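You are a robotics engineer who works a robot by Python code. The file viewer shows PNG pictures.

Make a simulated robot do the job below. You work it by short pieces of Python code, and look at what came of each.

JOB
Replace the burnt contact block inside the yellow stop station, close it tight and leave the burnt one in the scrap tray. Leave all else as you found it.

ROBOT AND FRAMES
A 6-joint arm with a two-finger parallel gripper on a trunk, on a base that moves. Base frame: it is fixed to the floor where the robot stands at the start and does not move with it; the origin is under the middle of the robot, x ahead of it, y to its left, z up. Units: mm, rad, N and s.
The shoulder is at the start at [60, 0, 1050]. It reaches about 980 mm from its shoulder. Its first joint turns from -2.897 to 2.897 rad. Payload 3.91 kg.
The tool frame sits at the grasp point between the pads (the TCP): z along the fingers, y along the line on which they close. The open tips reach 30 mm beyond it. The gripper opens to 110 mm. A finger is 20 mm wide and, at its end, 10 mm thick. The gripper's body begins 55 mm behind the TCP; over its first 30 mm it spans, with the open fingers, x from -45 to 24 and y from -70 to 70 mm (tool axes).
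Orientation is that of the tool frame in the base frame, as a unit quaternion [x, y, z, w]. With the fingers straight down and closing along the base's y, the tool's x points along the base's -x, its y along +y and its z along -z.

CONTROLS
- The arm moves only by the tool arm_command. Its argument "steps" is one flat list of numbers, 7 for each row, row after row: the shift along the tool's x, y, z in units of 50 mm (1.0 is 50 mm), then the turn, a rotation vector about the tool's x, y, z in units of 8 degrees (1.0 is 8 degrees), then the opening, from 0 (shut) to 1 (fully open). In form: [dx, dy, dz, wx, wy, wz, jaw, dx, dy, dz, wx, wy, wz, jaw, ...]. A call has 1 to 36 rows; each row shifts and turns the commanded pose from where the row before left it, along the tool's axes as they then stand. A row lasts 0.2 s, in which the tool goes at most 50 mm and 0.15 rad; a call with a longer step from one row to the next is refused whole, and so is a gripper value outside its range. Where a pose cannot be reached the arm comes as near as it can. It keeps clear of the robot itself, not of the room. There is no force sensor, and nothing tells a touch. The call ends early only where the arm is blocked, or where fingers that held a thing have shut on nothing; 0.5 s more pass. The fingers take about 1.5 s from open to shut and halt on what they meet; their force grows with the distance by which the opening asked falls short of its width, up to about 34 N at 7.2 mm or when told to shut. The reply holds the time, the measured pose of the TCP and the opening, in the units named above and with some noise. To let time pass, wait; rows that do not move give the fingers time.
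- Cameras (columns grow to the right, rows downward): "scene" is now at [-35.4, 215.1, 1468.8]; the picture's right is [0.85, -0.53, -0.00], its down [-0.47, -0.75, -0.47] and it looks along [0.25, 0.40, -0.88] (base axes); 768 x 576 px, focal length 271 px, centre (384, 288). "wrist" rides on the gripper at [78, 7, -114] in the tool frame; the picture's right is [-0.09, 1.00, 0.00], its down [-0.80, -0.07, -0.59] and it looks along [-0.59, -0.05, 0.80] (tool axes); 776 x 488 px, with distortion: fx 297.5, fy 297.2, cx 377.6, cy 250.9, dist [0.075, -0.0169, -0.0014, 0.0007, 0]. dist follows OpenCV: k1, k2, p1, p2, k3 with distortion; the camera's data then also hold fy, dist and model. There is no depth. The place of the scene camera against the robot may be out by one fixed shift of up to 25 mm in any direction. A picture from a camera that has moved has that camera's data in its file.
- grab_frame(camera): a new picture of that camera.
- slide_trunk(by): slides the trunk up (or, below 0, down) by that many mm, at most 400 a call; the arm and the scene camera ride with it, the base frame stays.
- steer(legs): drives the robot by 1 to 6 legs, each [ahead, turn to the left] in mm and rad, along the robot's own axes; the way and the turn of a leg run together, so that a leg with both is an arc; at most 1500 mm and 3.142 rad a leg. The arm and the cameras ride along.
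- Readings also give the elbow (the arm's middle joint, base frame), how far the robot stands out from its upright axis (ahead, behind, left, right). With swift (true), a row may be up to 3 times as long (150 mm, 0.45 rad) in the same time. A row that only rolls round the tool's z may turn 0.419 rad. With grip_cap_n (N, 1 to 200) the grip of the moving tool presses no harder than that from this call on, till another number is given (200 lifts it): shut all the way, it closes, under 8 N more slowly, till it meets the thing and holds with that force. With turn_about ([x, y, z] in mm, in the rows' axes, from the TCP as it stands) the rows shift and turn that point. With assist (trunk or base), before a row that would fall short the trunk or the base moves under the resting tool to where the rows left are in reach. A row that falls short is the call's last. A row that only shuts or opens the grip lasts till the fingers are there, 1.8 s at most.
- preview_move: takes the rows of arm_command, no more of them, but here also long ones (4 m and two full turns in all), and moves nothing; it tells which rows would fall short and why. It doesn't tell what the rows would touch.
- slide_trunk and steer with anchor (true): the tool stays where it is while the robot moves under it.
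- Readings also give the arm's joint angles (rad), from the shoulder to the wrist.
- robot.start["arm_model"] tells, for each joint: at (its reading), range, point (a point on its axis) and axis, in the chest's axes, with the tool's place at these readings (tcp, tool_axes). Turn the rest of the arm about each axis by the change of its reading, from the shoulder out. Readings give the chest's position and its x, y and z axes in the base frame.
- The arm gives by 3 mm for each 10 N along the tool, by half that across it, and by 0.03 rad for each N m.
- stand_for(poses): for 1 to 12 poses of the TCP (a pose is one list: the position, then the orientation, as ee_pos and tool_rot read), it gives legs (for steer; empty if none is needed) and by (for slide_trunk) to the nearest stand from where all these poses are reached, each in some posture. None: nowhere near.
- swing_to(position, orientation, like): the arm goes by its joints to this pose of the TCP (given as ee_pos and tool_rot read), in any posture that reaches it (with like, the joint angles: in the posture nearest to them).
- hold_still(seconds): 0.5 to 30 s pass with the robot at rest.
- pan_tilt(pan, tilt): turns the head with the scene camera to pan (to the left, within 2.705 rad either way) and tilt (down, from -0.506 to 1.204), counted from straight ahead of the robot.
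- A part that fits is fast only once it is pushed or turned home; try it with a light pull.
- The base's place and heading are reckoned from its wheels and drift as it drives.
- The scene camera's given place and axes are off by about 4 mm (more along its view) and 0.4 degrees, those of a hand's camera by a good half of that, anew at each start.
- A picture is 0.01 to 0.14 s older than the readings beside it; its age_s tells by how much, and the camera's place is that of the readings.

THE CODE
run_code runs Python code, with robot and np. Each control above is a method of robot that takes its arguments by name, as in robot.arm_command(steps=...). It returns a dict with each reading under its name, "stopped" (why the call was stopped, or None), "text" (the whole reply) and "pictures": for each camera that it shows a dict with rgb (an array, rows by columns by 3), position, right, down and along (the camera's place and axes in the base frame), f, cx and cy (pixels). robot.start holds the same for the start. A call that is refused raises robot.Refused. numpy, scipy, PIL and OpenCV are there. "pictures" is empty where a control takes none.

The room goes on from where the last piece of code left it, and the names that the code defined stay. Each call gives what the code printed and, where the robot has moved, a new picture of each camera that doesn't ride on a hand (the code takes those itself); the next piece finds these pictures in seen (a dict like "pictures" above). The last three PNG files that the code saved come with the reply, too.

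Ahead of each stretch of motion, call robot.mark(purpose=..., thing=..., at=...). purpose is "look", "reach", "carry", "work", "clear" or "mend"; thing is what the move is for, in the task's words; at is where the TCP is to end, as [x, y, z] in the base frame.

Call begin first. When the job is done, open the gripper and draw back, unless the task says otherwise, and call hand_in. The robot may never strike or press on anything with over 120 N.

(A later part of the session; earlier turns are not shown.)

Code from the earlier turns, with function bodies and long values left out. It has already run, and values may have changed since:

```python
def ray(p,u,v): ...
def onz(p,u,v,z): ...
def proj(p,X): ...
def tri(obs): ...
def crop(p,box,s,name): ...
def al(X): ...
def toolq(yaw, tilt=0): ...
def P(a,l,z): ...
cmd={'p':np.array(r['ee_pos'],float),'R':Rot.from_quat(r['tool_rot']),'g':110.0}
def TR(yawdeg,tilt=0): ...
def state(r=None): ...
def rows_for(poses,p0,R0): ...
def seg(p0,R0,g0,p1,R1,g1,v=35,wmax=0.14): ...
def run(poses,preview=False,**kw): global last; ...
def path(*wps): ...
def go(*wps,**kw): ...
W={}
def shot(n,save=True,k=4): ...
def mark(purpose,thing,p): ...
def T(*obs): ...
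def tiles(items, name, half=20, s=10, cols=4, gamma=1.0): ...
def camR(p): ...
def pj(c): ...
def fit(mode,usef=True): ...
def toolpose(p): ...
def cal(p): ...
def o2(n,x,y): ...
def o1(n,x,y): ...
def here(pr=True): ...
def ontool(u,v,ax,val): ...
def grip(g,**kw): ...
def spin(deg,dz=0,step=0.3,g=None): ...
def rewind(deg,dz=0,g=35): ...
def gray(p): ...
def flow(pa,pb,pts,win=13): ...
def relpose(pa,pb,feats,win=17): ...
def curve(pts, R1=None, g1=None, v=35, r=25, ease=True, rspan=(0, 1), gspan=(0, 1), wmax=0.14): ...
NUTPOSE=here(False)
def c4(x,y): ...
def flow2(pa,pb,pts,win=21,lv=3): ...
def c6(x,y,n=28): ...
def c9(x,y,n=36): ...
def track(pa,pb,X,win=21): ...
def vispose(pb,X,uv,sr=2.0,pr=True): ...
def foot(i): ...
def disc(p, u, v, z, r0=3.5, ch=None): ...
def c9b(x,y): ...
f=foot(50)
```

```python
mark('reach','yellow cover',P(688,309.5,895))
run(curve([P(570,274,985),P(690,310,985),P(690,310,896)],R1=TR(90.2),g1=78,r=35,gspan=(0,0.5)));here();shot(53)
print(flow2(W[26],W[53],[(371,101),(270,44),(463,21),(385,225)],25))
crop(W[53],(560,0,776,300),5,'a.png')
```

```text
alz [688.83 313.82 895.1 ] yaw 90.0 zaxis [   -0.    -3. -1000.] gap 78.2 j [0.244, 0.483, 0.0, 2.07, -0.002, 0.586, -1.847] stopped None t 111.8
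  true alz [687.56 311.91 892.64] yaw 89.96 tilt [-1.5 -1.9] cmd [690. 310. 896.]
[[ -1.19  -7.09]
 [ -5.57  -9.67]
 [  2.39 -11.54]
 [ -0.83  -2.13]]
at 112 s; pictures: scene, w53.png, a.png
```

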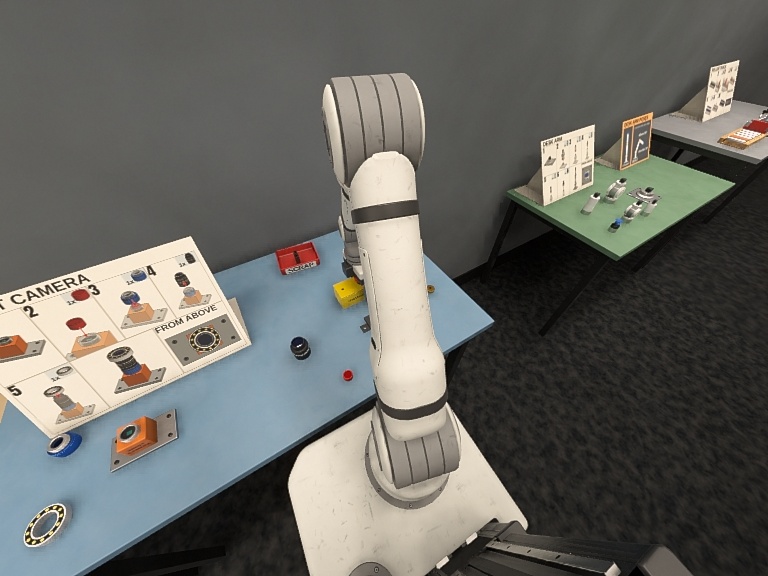

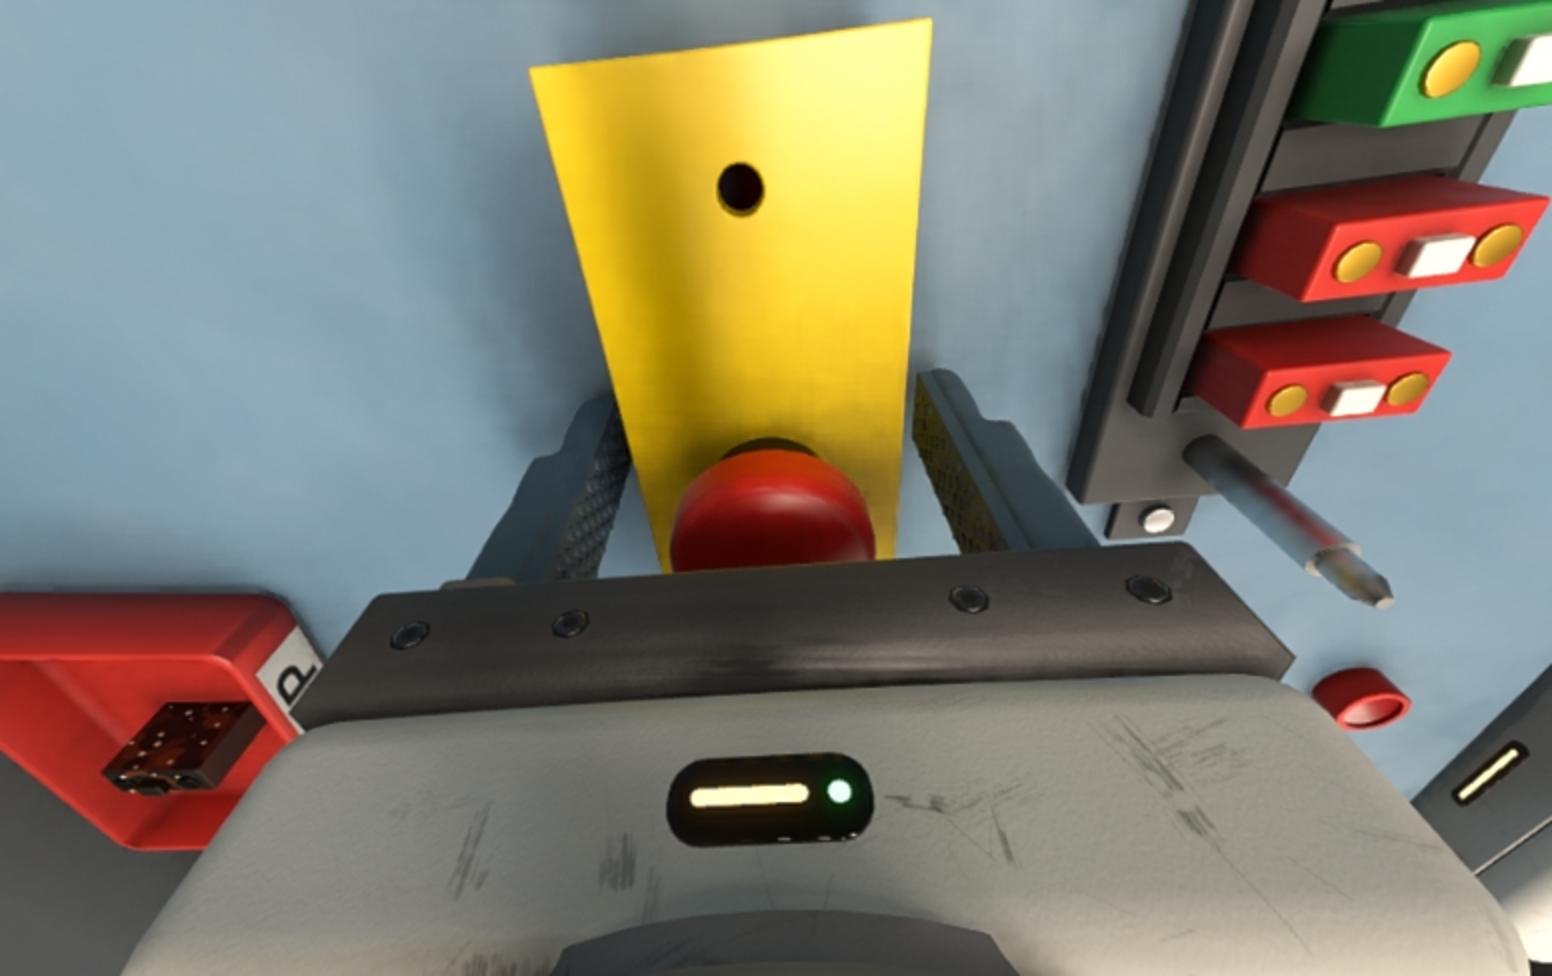

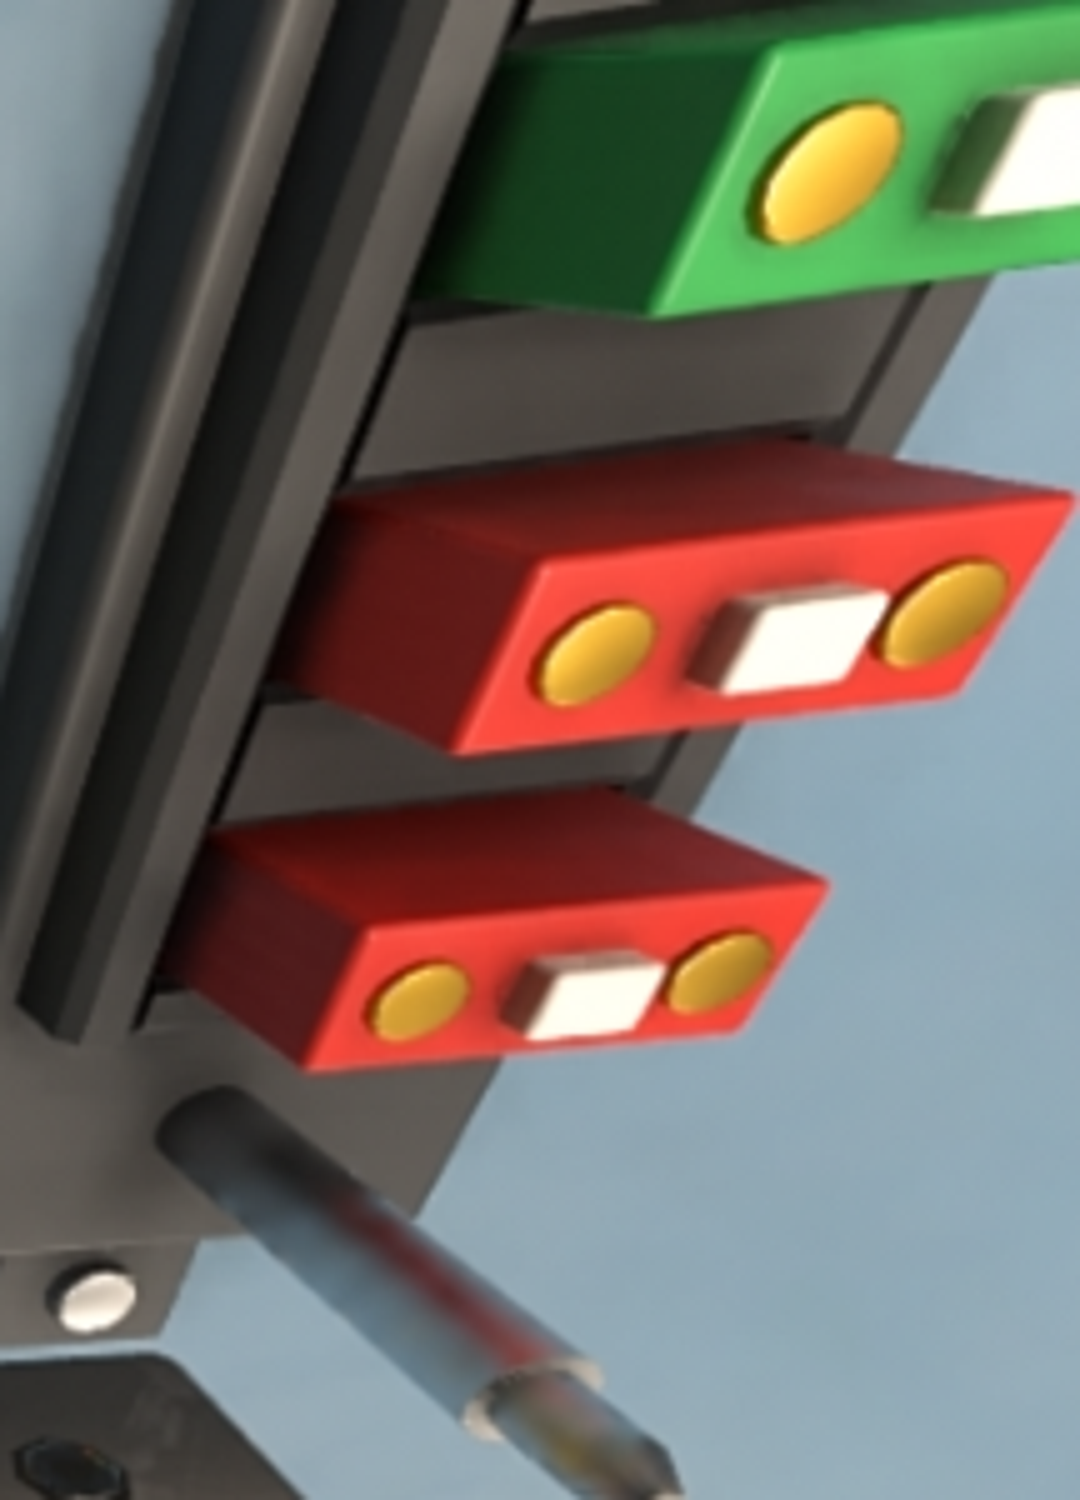

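```python
def c5(x,y): return o1(53,560+x/5-.4,y/5-.4)
for nm,a,b in [('green',(829,173),(465,593)),('new',(596,654),(516,911)),('red',(419,1000),(549,1161)),('new2',(943,614),(779,889)),('red2',(720,972),(785,1144))]:
    print(nm,T(c5(*a),c6(*b,51)))
p=cmd['p']+P(0,-2.8,1.8)
run([((p+cmd['p'])/2,cmd['R'],72),(p,cmd['R'],66),(p,cmd['R'],0)]);here();shot(54,False)
print(flow2(W[26],W[54],[(371,101),(270,44),(463,21),(385,225)],25))
```

```text
green (array([578.28, 247.31, 887.91]), [0.6, 0.6])
new (array([577.78, 275.37, 887.71]), [0.6, 0.6])
red (array([577.92, 303.08, 887.52]), [0.5, 0.5])
new2 (array([555.8 , 275.3 , 887.66]), [0.6, 0.6])
red2 (array([556.03, 302.9 , 887.67]), [0.6, 0.6])
alz [690.04 311.58 896.3 ] yaw 90.2 zaxis [    1.    -2. -1000.] gap 57.8 j [0.25, 0.478, 0.0, 2.065, -0.002, 0.595, -1.855] stopped None t 113.3
  true alz [689.08 307.93 896.71] yaw 90.10 tilt [-0.6 -1.1] cmd [690.  307.2 897.8]
[[ 0.37  0.38]
 [ 1.61  0.88]
 [-0.53  1.45]
 [-0.88 -0.82]]
at 113 s; pictures: scene
```

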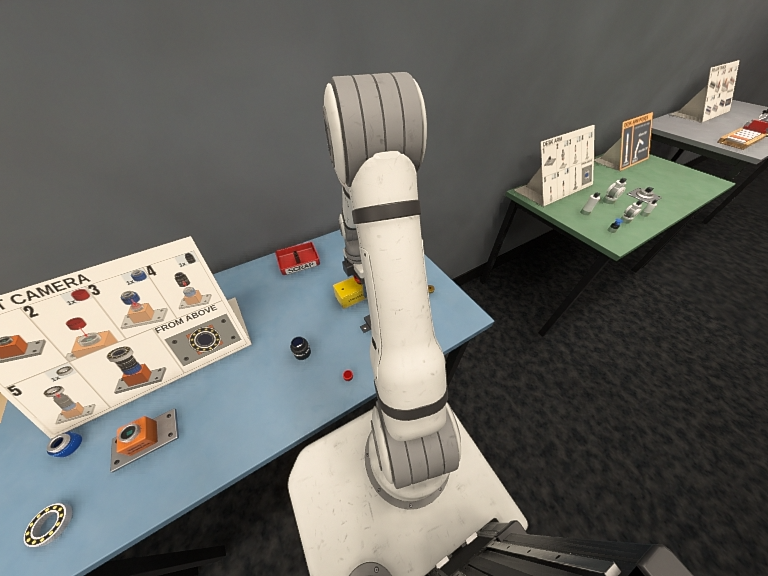

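```python
mark('carry','yellow cover: back onto the station',P(567.5,274.5,909))
run(curve([cmd['p']+[0,0,108],P(569.5,273.5,1004),P(569.5,273.5,990)],R1=TR(90.4),r=40));here();shot(55)
tiles([(W[i],370,55) for i in (22,55)],'a.png',half=65,s=6,cols=3,gamma=.8)
for i in (22,55):
    d=flow2(W[22],W[i],[(367,3),(352,26),(386,22),(329,31),(411,21)],15)
    print(i,[al(onz(*o1(i,u+k[0],v+k[1]),z)) for (u,v,z),k in zip([(367,3,849),(352,26,846),(386,22,846),(329,31,855),(411,21,855)],d)])
```

```text
alz [570.43 278.12 991.1 ] yaw 90.2 zaxis [    1.    -2. -1000.] gap 57.8 j [0.433, 0.105, 0.0, 2.295, -0.002, 0.74, -2.039] stopped None t 115.4
  true alz [570.05 277.02 989.66] yaw 90.09 tilt [ 1.5 -2. ] cmd [569.5 273.5 990. ]
22 [array([569.  , 185.19, 849.  ]), array([580.68, 195.75, 846.  ]), array([557.12, 195.7 , 846.  ]), array([595.88, 197.11, 855.  ]), array([540.82, 196.79, 855.  ])]
55 [array([569.5 , 186.69, 849.  ]), array([581.04, 197.11, 846.  ]), array([557.8 , 197.19, 846.  ]), array([596.53, 198.52, 855.  ]), array([541.58, 198.4 , 855.  ])]
at 115 s; pictures: scene, w55.png, a.png
```

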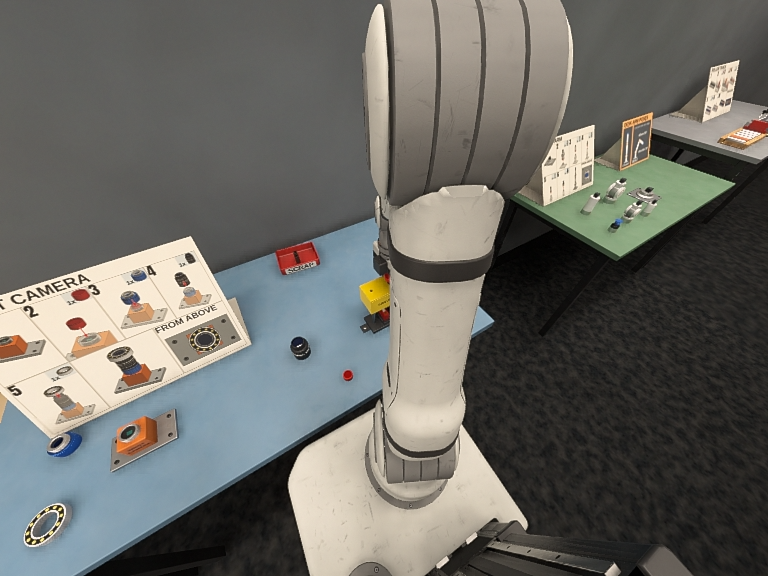

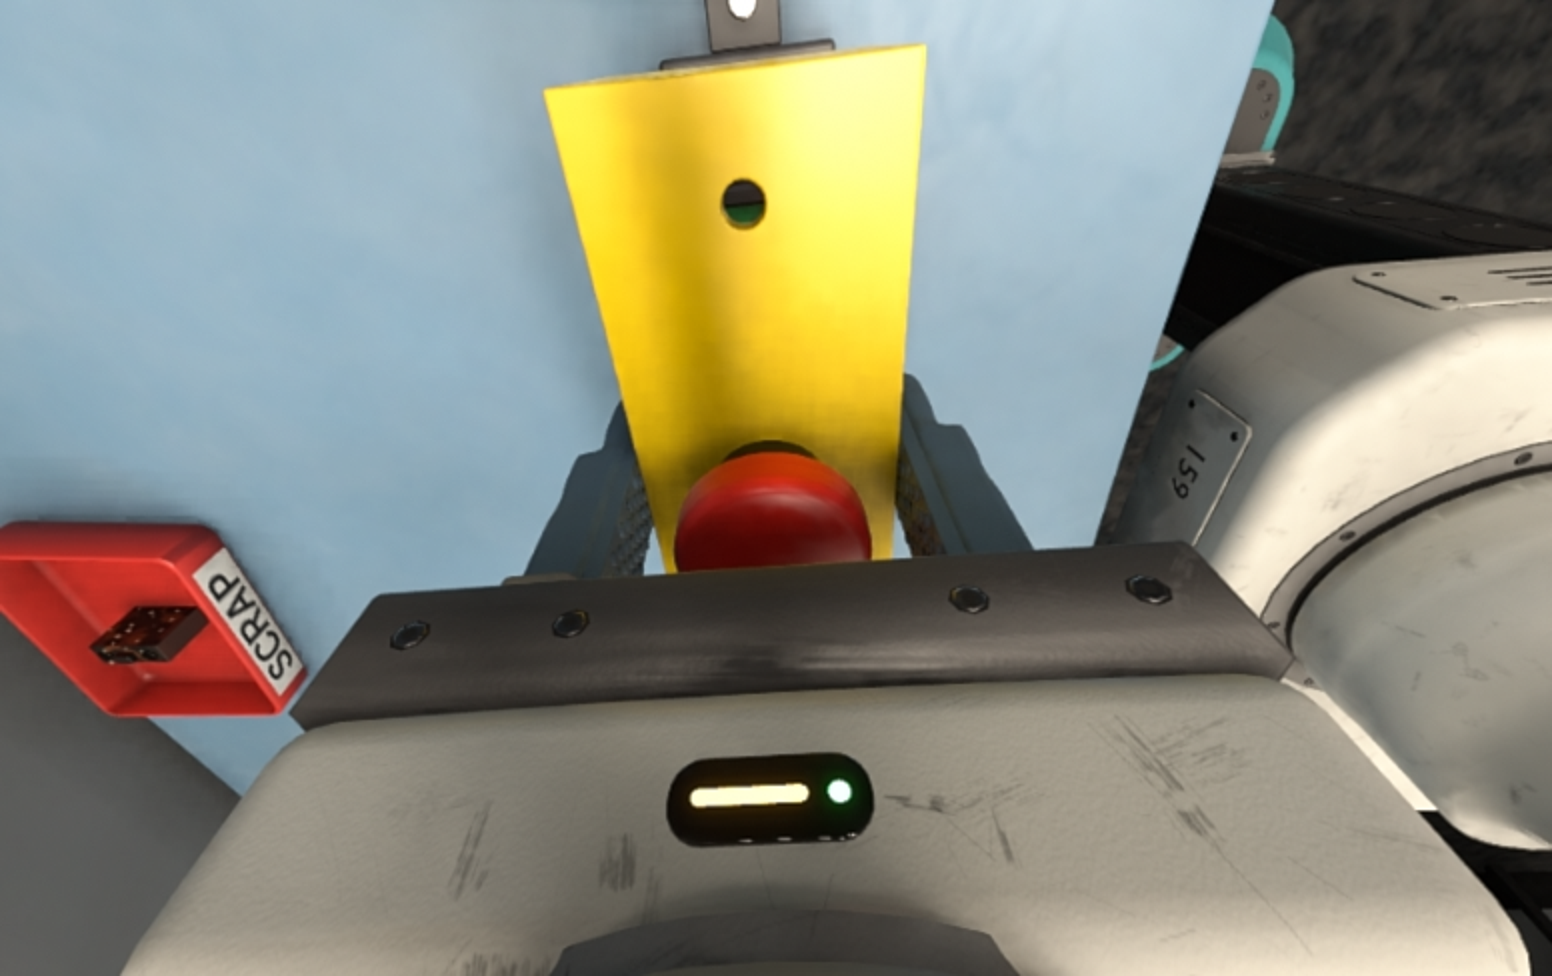

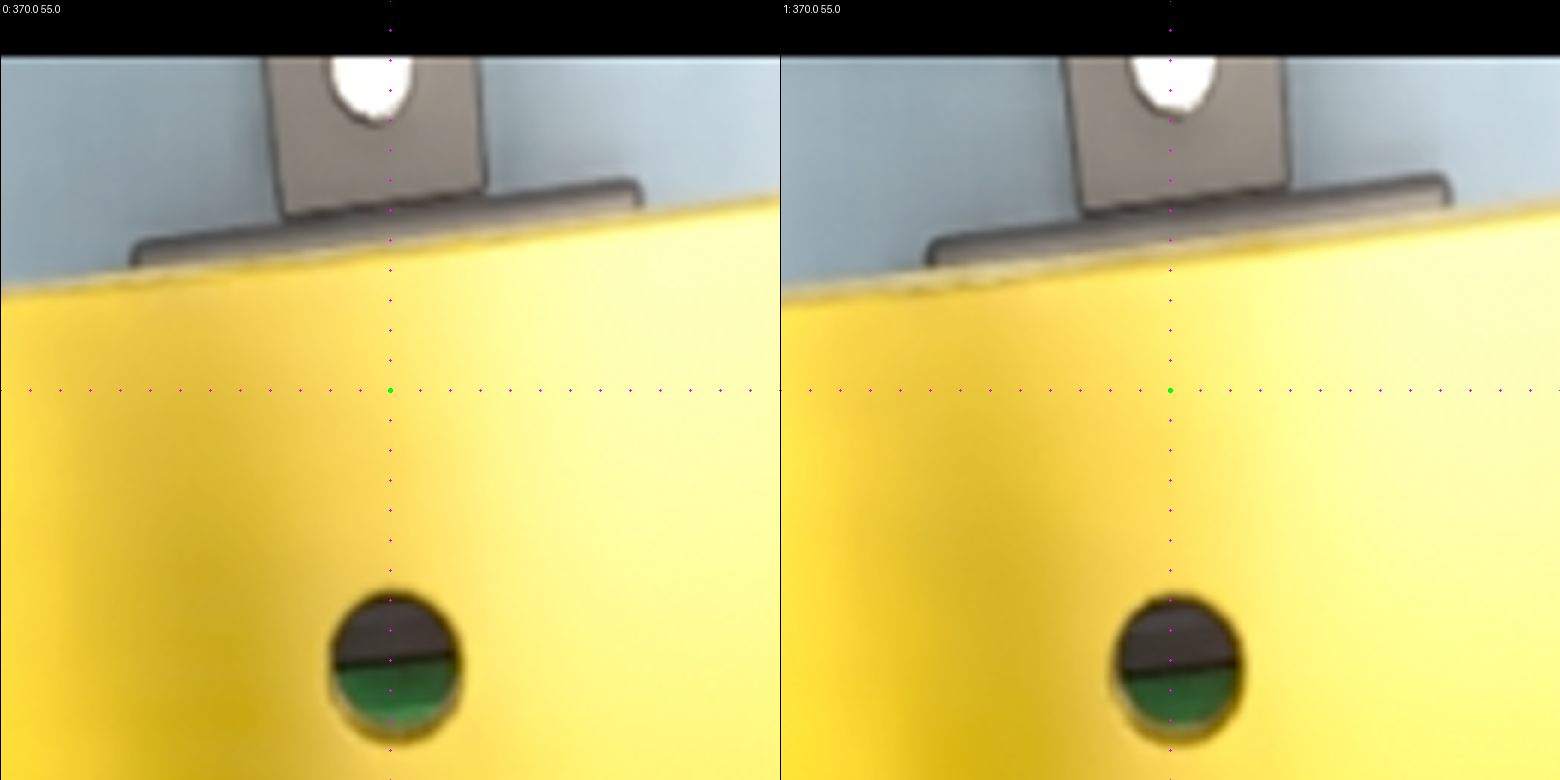

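```python
run(curve([P(568.8,273.0,930)],R1=TR(90.55),v=20));here();shot(56,False)
tiles([(W[i],370,60) for i in (21,56)],'a.png',half=65,s=6,cols=3,gamma=.8)
tiles([(W[i],371,101) for i in (20,21,56)],'b.png',half=25,s=10,cols=3,gamma=.6)
def earpos(i):
    d=flow2(W[21],W[i],[(364,3),(343,30),(389,24),(310,36),(424,22)],15)
    X=[al(onz(*o1(i,u+k[0],v+k[1]),z)) for (u,v,z),k in zip([(364,3,849),(343,30,846),(389,24,846),(310,36,855),(424,22,855)],d)]
    t,R=toolpose(W[i]);print(i,'tool-ear',al(t)[:2]-X[0][:2],al(t)[:2]-(X[1]+X[2])[:2]/2,al(t)[:2]-(X[3]+X[4])[:2]/2)
for i in (20,21,56):earpos(i)
```

```text
alz [570.5  274.16 931.5 ] yaw 90.6 zaxis [    1.    -2. -1000.] gap 57.8 j [0.44, 0.234, 0.0, 2.347, -0.002, 0.559, -2.054] stopped None t 116.6
  true alz [568.85 274.34 931.04] yaw 90.66 tilt [-0.5 -3.3] cmd [568.8 273.  930. ]
20 tool-ear [-0.61 86.24] [-0.78 78.64] [ 0.01 77.85]
21 tool-ear [-1.84 87.23] [-2.02 78.53] [-1.62 77.63]
56 tool-ear [ 0.4  86.05] [ 0.19 78.38] [-0.36 77.37]
at 117 s; pictures: scene, a.png, b.png
```

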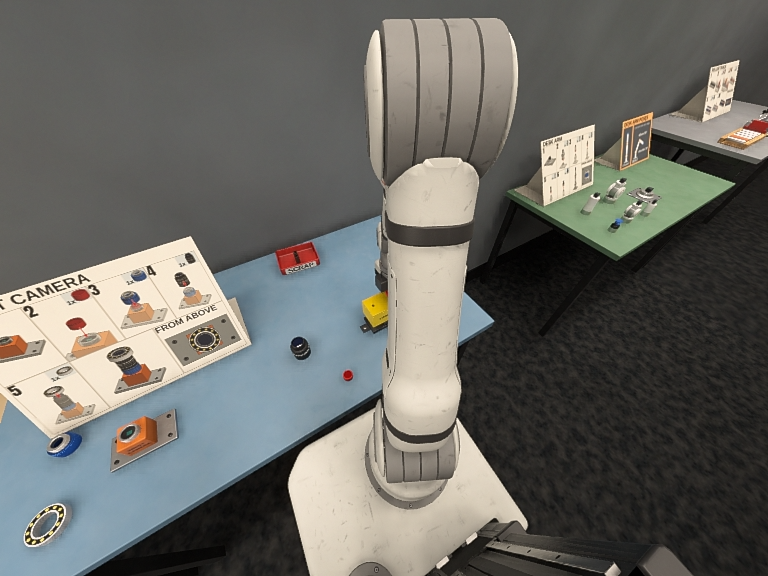

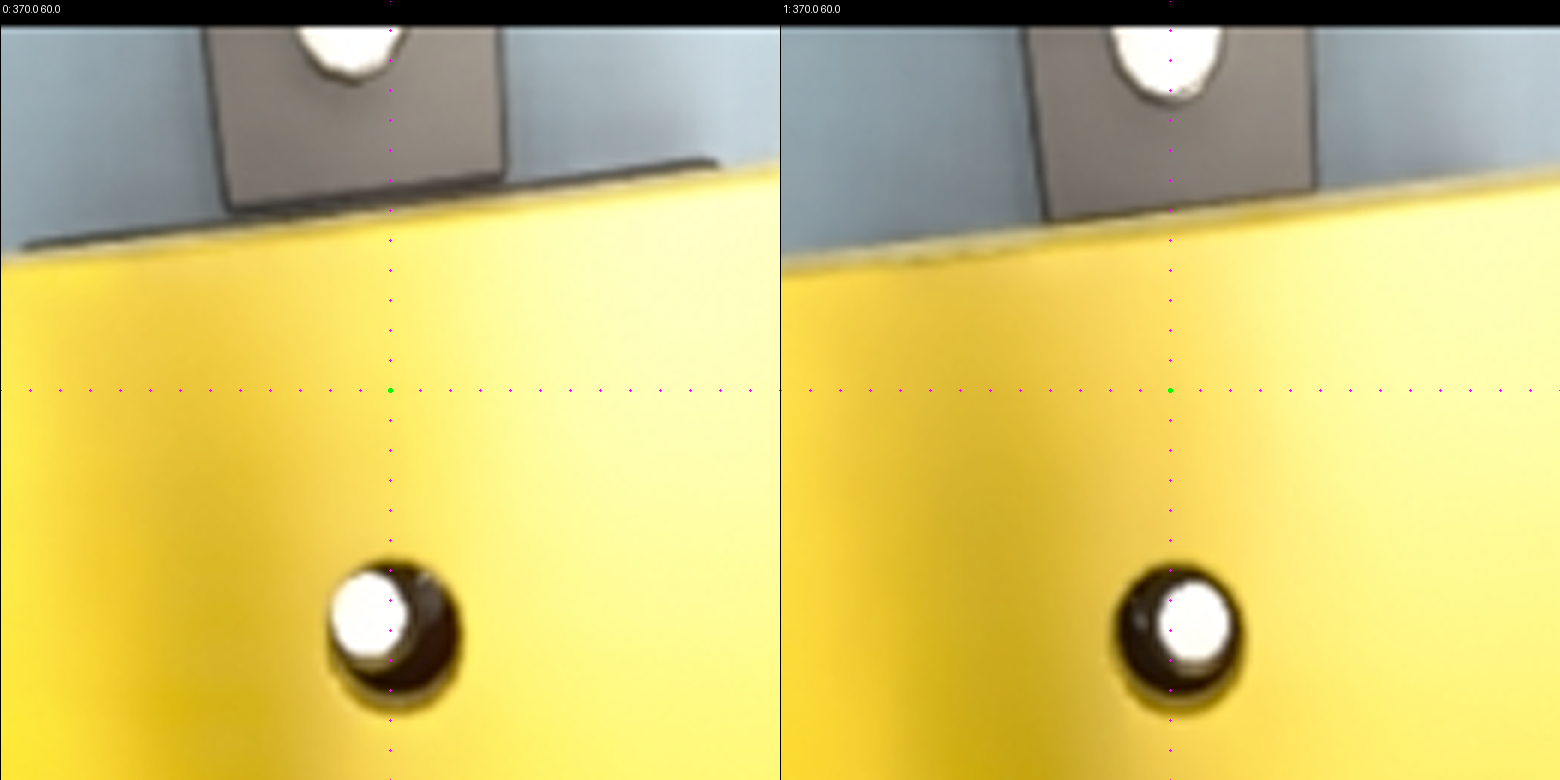

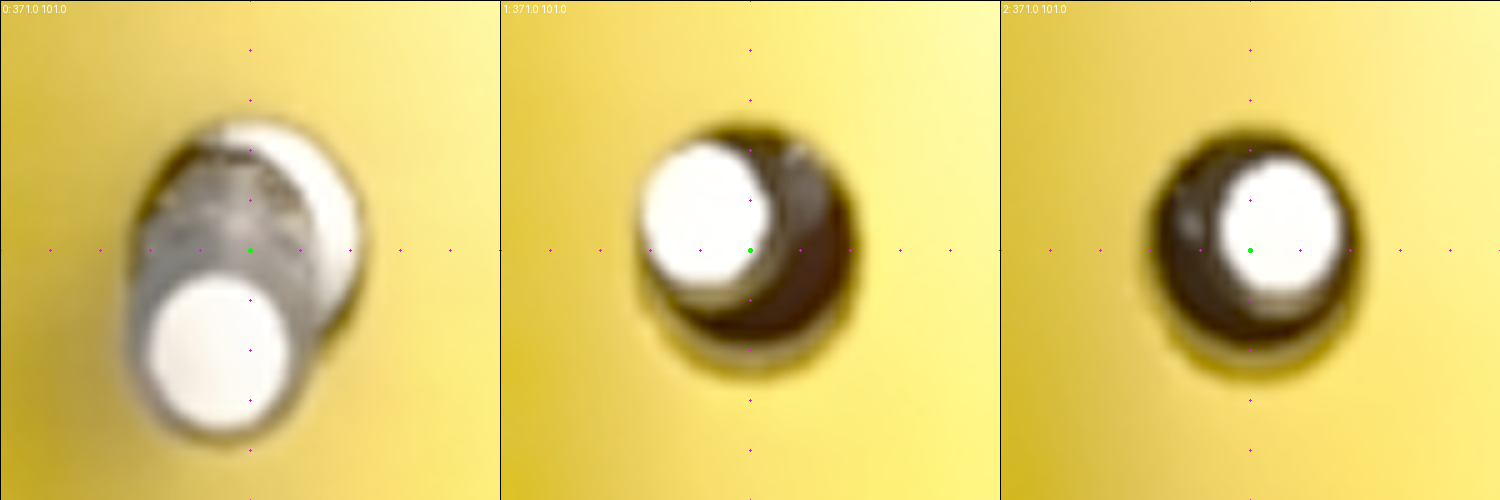

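```python
t,R=toolpose(W[56])
h=ontool(371.4,101.4,2,2.4);s_=ontool(374.0,98.7,2,11.5);print(h,s_,al(R.apply(s_-h)))
e=al(R.apply(s_-h));
go(dict(p=cmd['p']+P(e[0]*0.7,e[1]*0.7,-3),v=3),dict(p=cmd['p']+P(e[0]*0.7,e[1]*0.7,-14),v=3));here();shot(57,False)
print(flow2(W[56],W[57],[(272,45),(463,22),(385,225)],25))
tiles([(W[i],371,101) for i in (20,56,57)],'b.png',half=25,s=10,cols=3,gamma=.6)
```

```text
[58.71  0.35  2.4 ] [57.92  1.08 11.5 ] [-0.75  0.75 -9.1 ]
alz [568.47 275.32 915.1 ] yaw 90.4 zaxis [    2.     1. -1000.] gap 57.8 j [0.44, 0.267, 0.0, 2.361, 0.0, 0.511, -2.053] stopped None t 118.1
  true alz [567.28 274.51 914.89] yaw 90.42 tilt [-0.8 -0. ] cmd [568.27 273.53 916.  ]
[[-0.04 -0.01]
 [ 0.03 -0.09]
 [ 0.21 -0.01]]
at 118 s; pictures: scene, b.png
```

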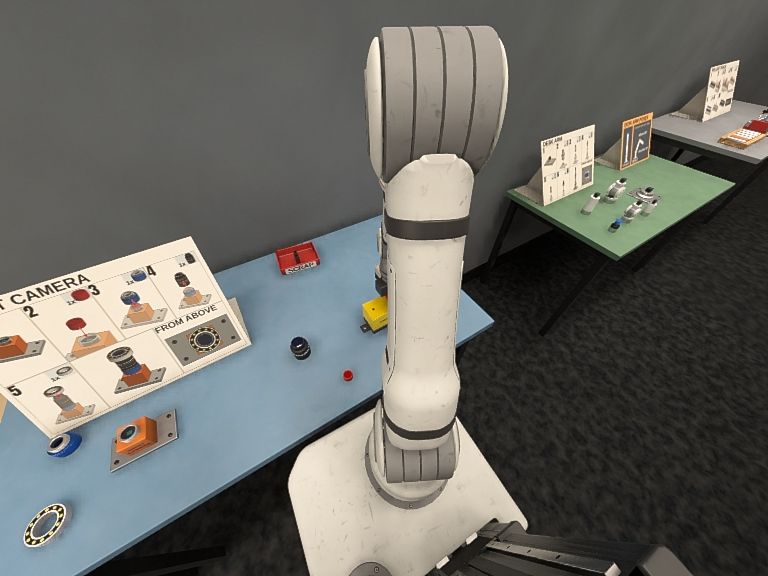

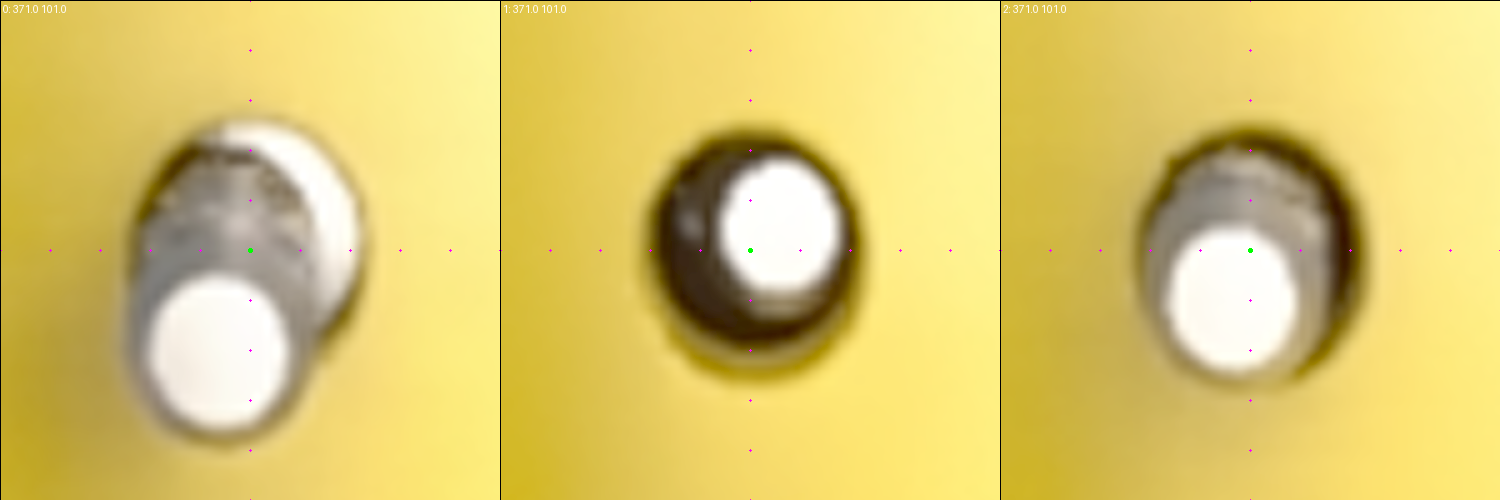

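```python
go(dict(p=cmd['p']+P(0.2,0,-10),v=3));here();shot(58,False)
print(flow2(W[56],W[58],[(272,45),(463,22),(385,225)],25))
print(flow2(W[20],W[58],[(656,253),(692,282),(102,402),(365,3),(342,32),(394,27)],21))
tiles([(W[i],371,101) for i in (20,57,58)],'b.png',half=25,s=10,cols=3,gamma=.6)
```

```text
alz [568.18 275.42 909.  ] yaw 90.4 zaxis [    3.    -0. -1000.] gap 57.9 j [0.44, 0.286, 0.0, 2.365, -0.002, 0.489, -2.051] stopped None t 119.1
  true alz [567.1  274.4  907.79] yaw 90.51 tilt [ 0.9 -2.8] cmd [568.47 273.53 906.  ]
[[-0.03 -0.07]
 [ 0.09 -0.1 ]
 [-0.12  0.01]]
[[-1.9  -0.69]
 [-2.32 -0.91]
 [-0.38 -2.54]
 [ 0.75 -1.21]
 [ 1.02  0.35]
 [ 0.51  0.84]]
at 119 s; pictures: scene, b.png
```

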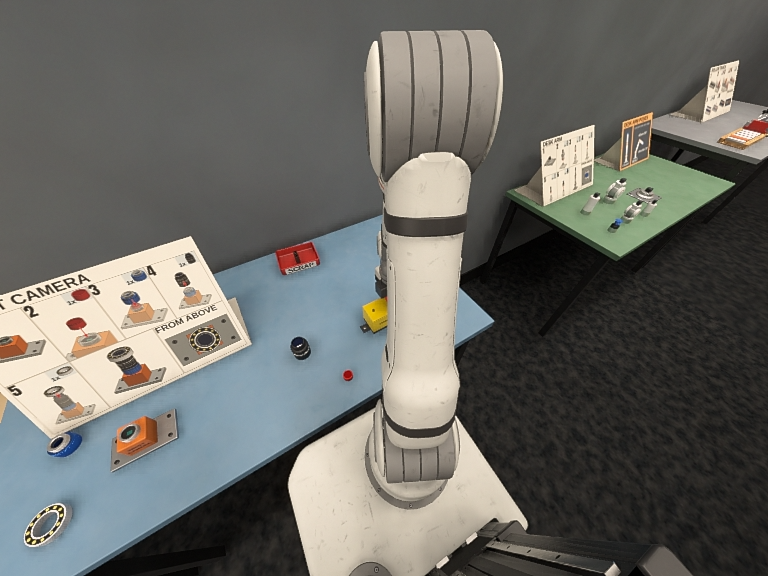

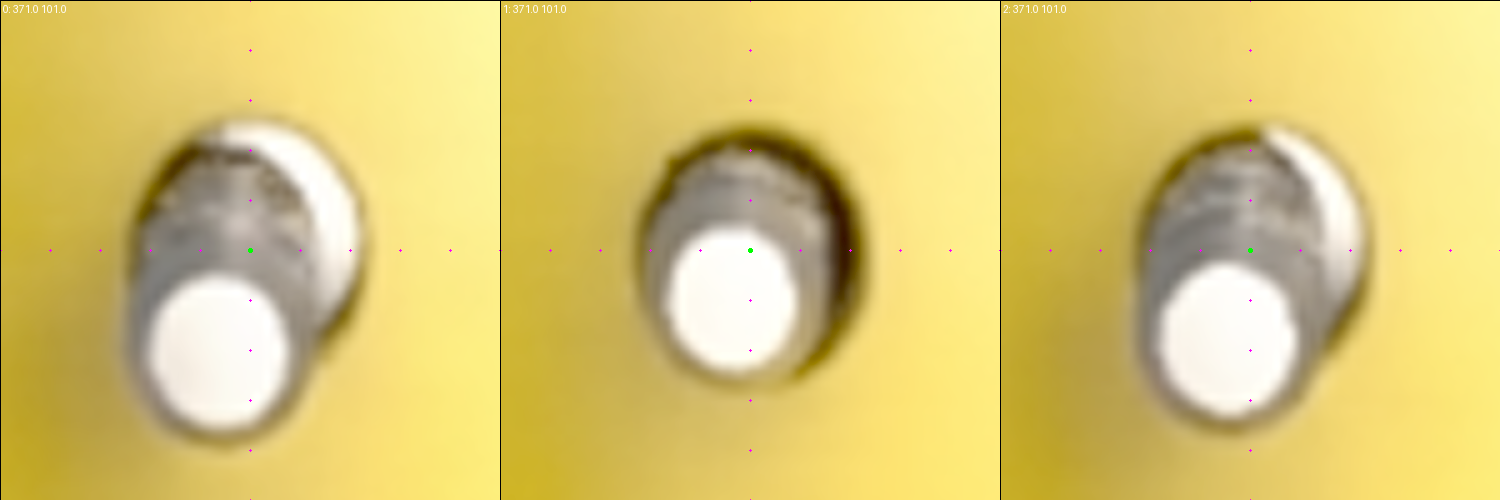

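```python
mark('clear','yellow cover',P(568.5,273.5,962))
p=cmd['p']+[0,0,1.5]
run([(p,cmd['R'],0),(p,cmd['R'],74)]);cmd['g']=74
run(curve([P(568.5,273.5,962)],v=25));shot(59)
n_t=ontool(384,224.8,2,18);NUT=NUTPOSE[0]+NUTPOSE[1].apply(n_t);print(n_t,al(NUT))
mark('reach','thumb nut',P(584,127,878))
run(curve([P(569,272,988),P(585,126,988),P(585,126,903)],R1=TR(108),g1=42,r=30,gspan=(0.3,0.9),rspan=(0.2,0.9)));here();shot(60,False)
tiles([(W[18],374,77),(W[59],374,77),(W[18],391,272),(W[59],391,272)],'a.png',half=25,s=8,cols=4)
tiles([(W[60],384,200)],'b.png',half=50,s=8)
```

```text
alz [565.21 275.42 906.  ] yaw 90.4 zaxis [    0.     0. -1000.] gap 74.0 j [0.443, 0.288, 0.0, 2.372, -0.002, 0.48, -2.054] stopped None t 120.0
alz [568.7  275.66 960.4 ] yaw 90.4 zaxis [    3.    -0. -1000.] gap 74.0 j [0.436, 0.162, 0.0, 2.33, -0.002, 0.646, -2.047] stopped None t 121.0
[-0.78  0.23 18.  ] [583.48 128.14 860.14]
alz [583.81 126.63 902.3 ] yaw 107.9 zaxis [    0.     0. -1000.] gap 42.6 j [0.716, 0.469, 0.0, 2.063, 0.0, 0.611, -2.635] stopped None t 123.3
  true alz [583.63 126.47 901.39] yaw 107.92 tilt [-2.7  0.5] cmd [585. 126. 903.]
at 123 s; pictures: scene, w59.png, a.png, b.png
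```

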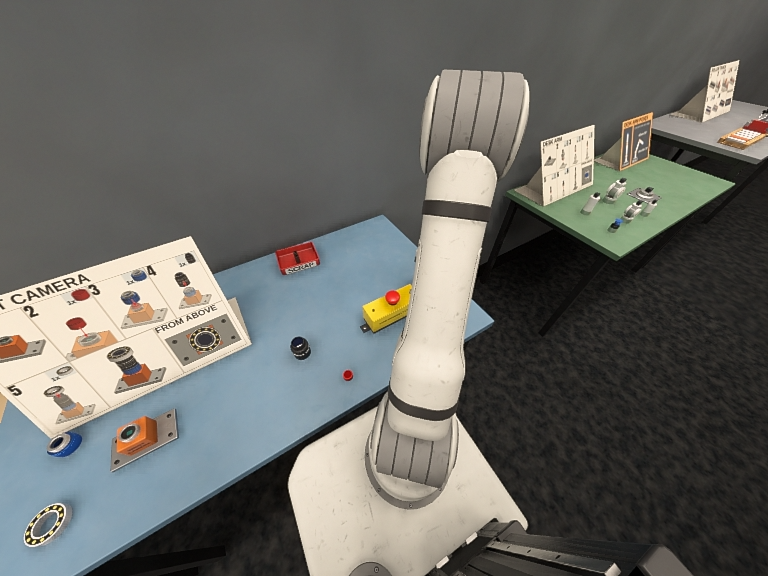

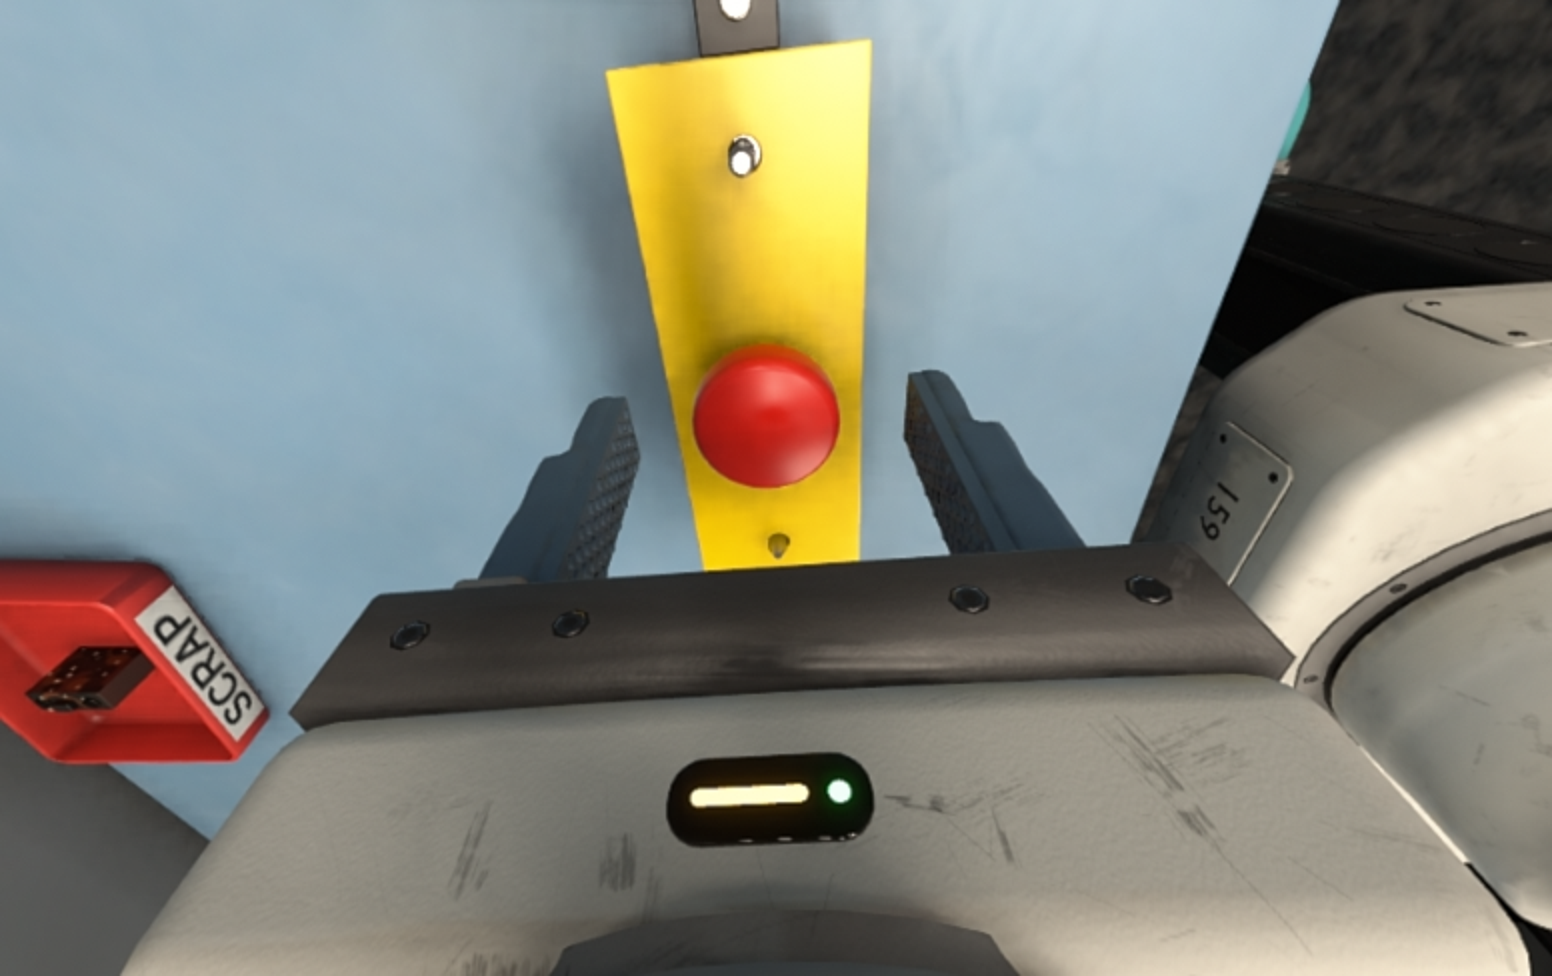

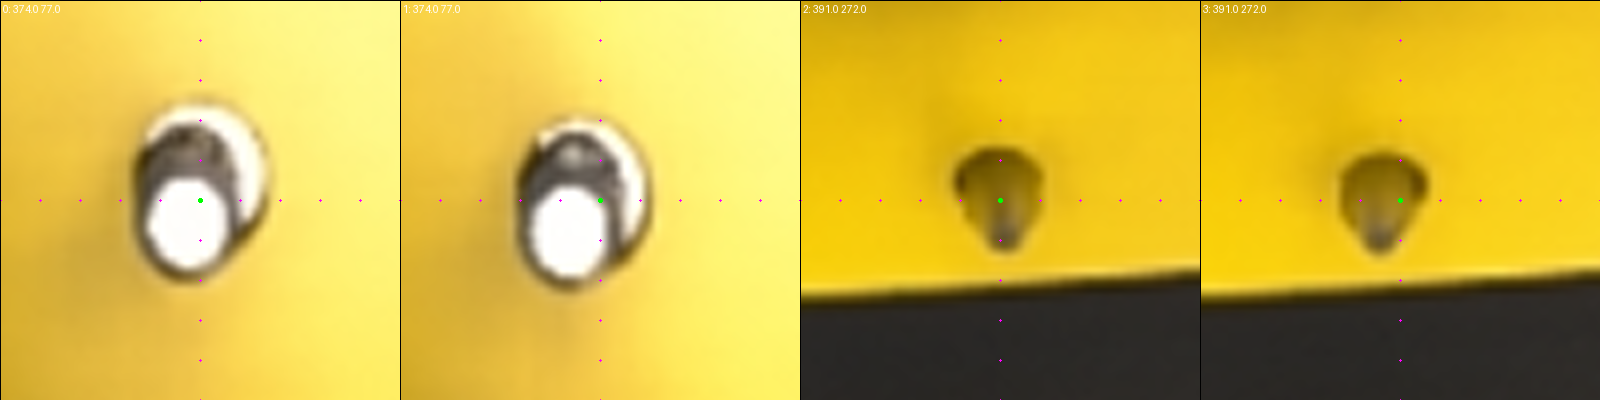

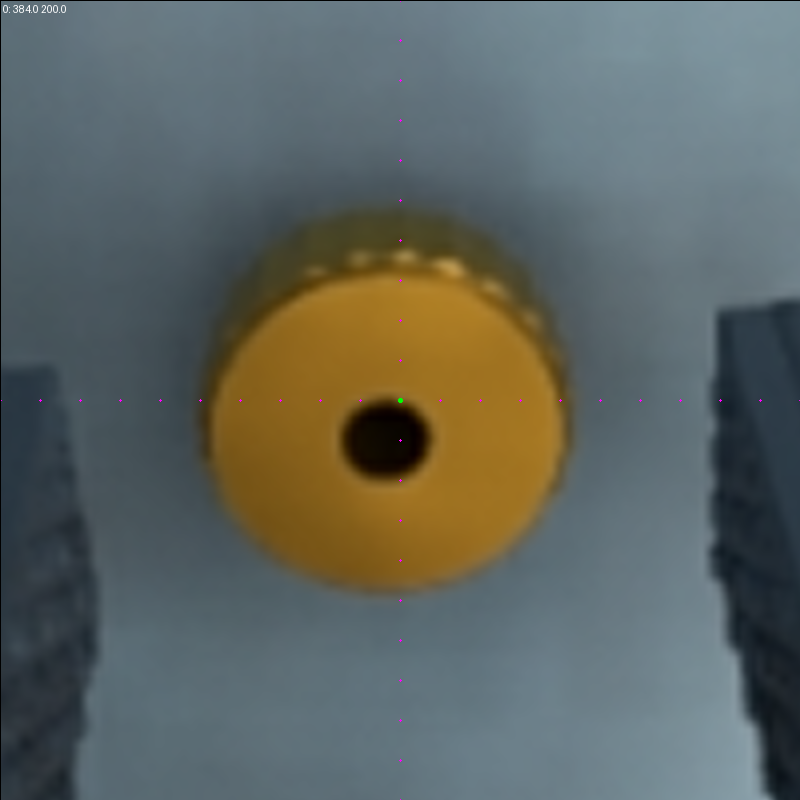

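```python
t,R=toolpose(W[60]);X=onz(*o1(60,382.2,204.8),860.1);e=al(X-t);print(al(X),e)
run(curve([cmd['p']+P(e[0],e[1],-24)],g1=36,v=12));here();shot(61,False)
grip(0);here();shot(62,False)
tiles([(W[i],384,215) for i in (61,62,15)],'a.png',half=40,s=7)
```

```text
[583.52 127.99 860.1 ] [ -0.1    1.52 -41.29]
alz [585.05 128.31 880.4 ] yaw 107.9 zaxis [    0.     0. -1000.] gap 37.8 j [0.716, 0.513, 0.0, 2.075, 0.0, 0.553, -2.632] stopped None t 124.1
  true alz [583.44 127.38 878.74] yaw 107.90 tilt [-2.1  0.1] cmd [584.9  127.52 879.  ]
alz [582.89 127.92 880.1 ] yaw 108.1 zaxis [   -0.    -3. -1000.] gap 24.6 j [0.714, 0.511, 0.0, 2.077, -0.005, 0.553, -2.627] stopped None t 124.9
  true alz [581.86 125.9  879.65] yaw 107.92 tilt [-2.7 -2.6] cmd [584.9  127.52 879.  ]
at 125 s; pictures: scene, a.png
```

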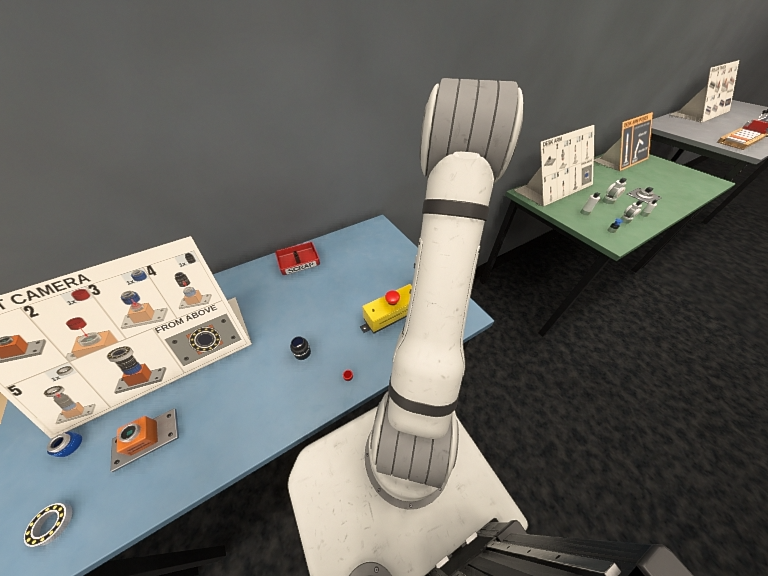

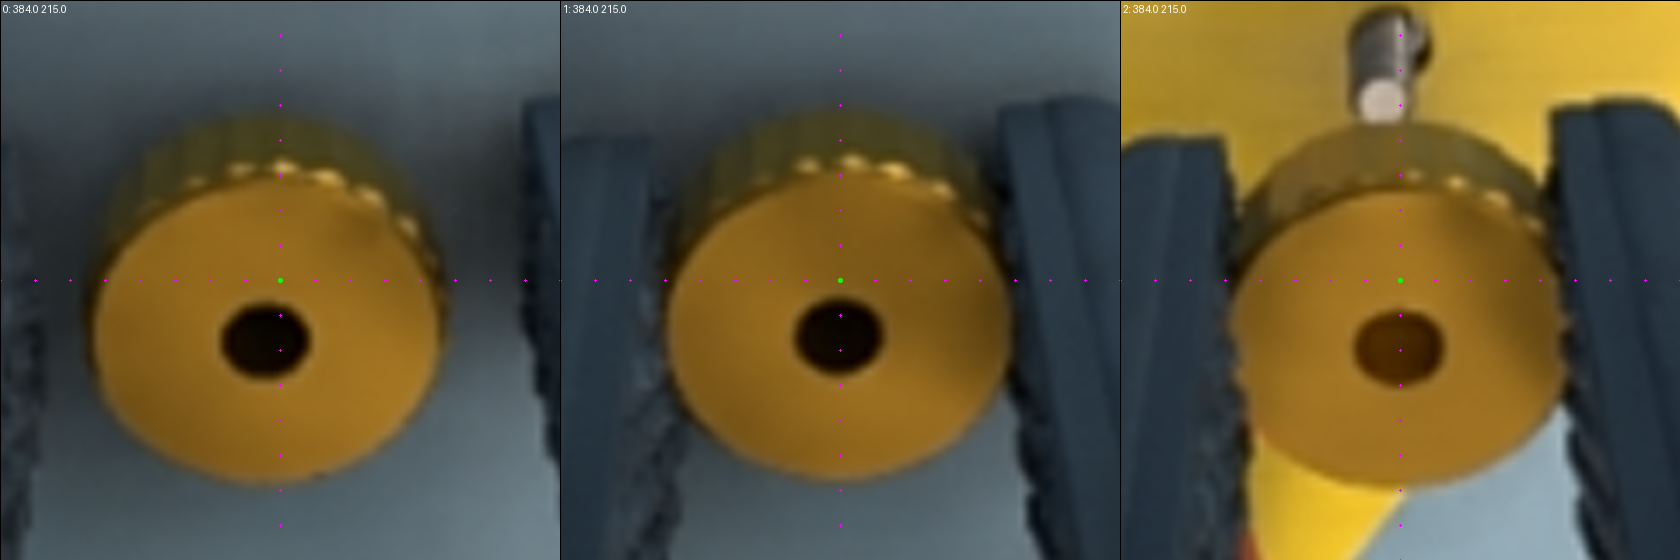

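```python
mark('carry','thumb nut: onto the stud',P(568,215,946))
run(curve([cmd['p']+[0,0,108],P(569,214.5,987),P(569,214.5,978)],R1=TR(127),r=40,rspan=(0.3,1)));here();shot(63)
tiles([(W[i],384,190) for i in (63,15)],'a.png',half=30,s=12)
```

```text
alz [570.02 215.56 977.4 ] yaw 127.1 zaxis [   -1.    -4. -1000.] gap 24.6 j [0.572, 0.195, 0.0, 2.222, -0.007, 0.723, -2.819] stopped None t 126.8
  true alz [568.12 214.58 978.05] yaw 126.98 tilt [-2.  -5.1] cmd [569.  214.5 978. ]
at 127 s; pictures: scene, w63.png, a.png
```

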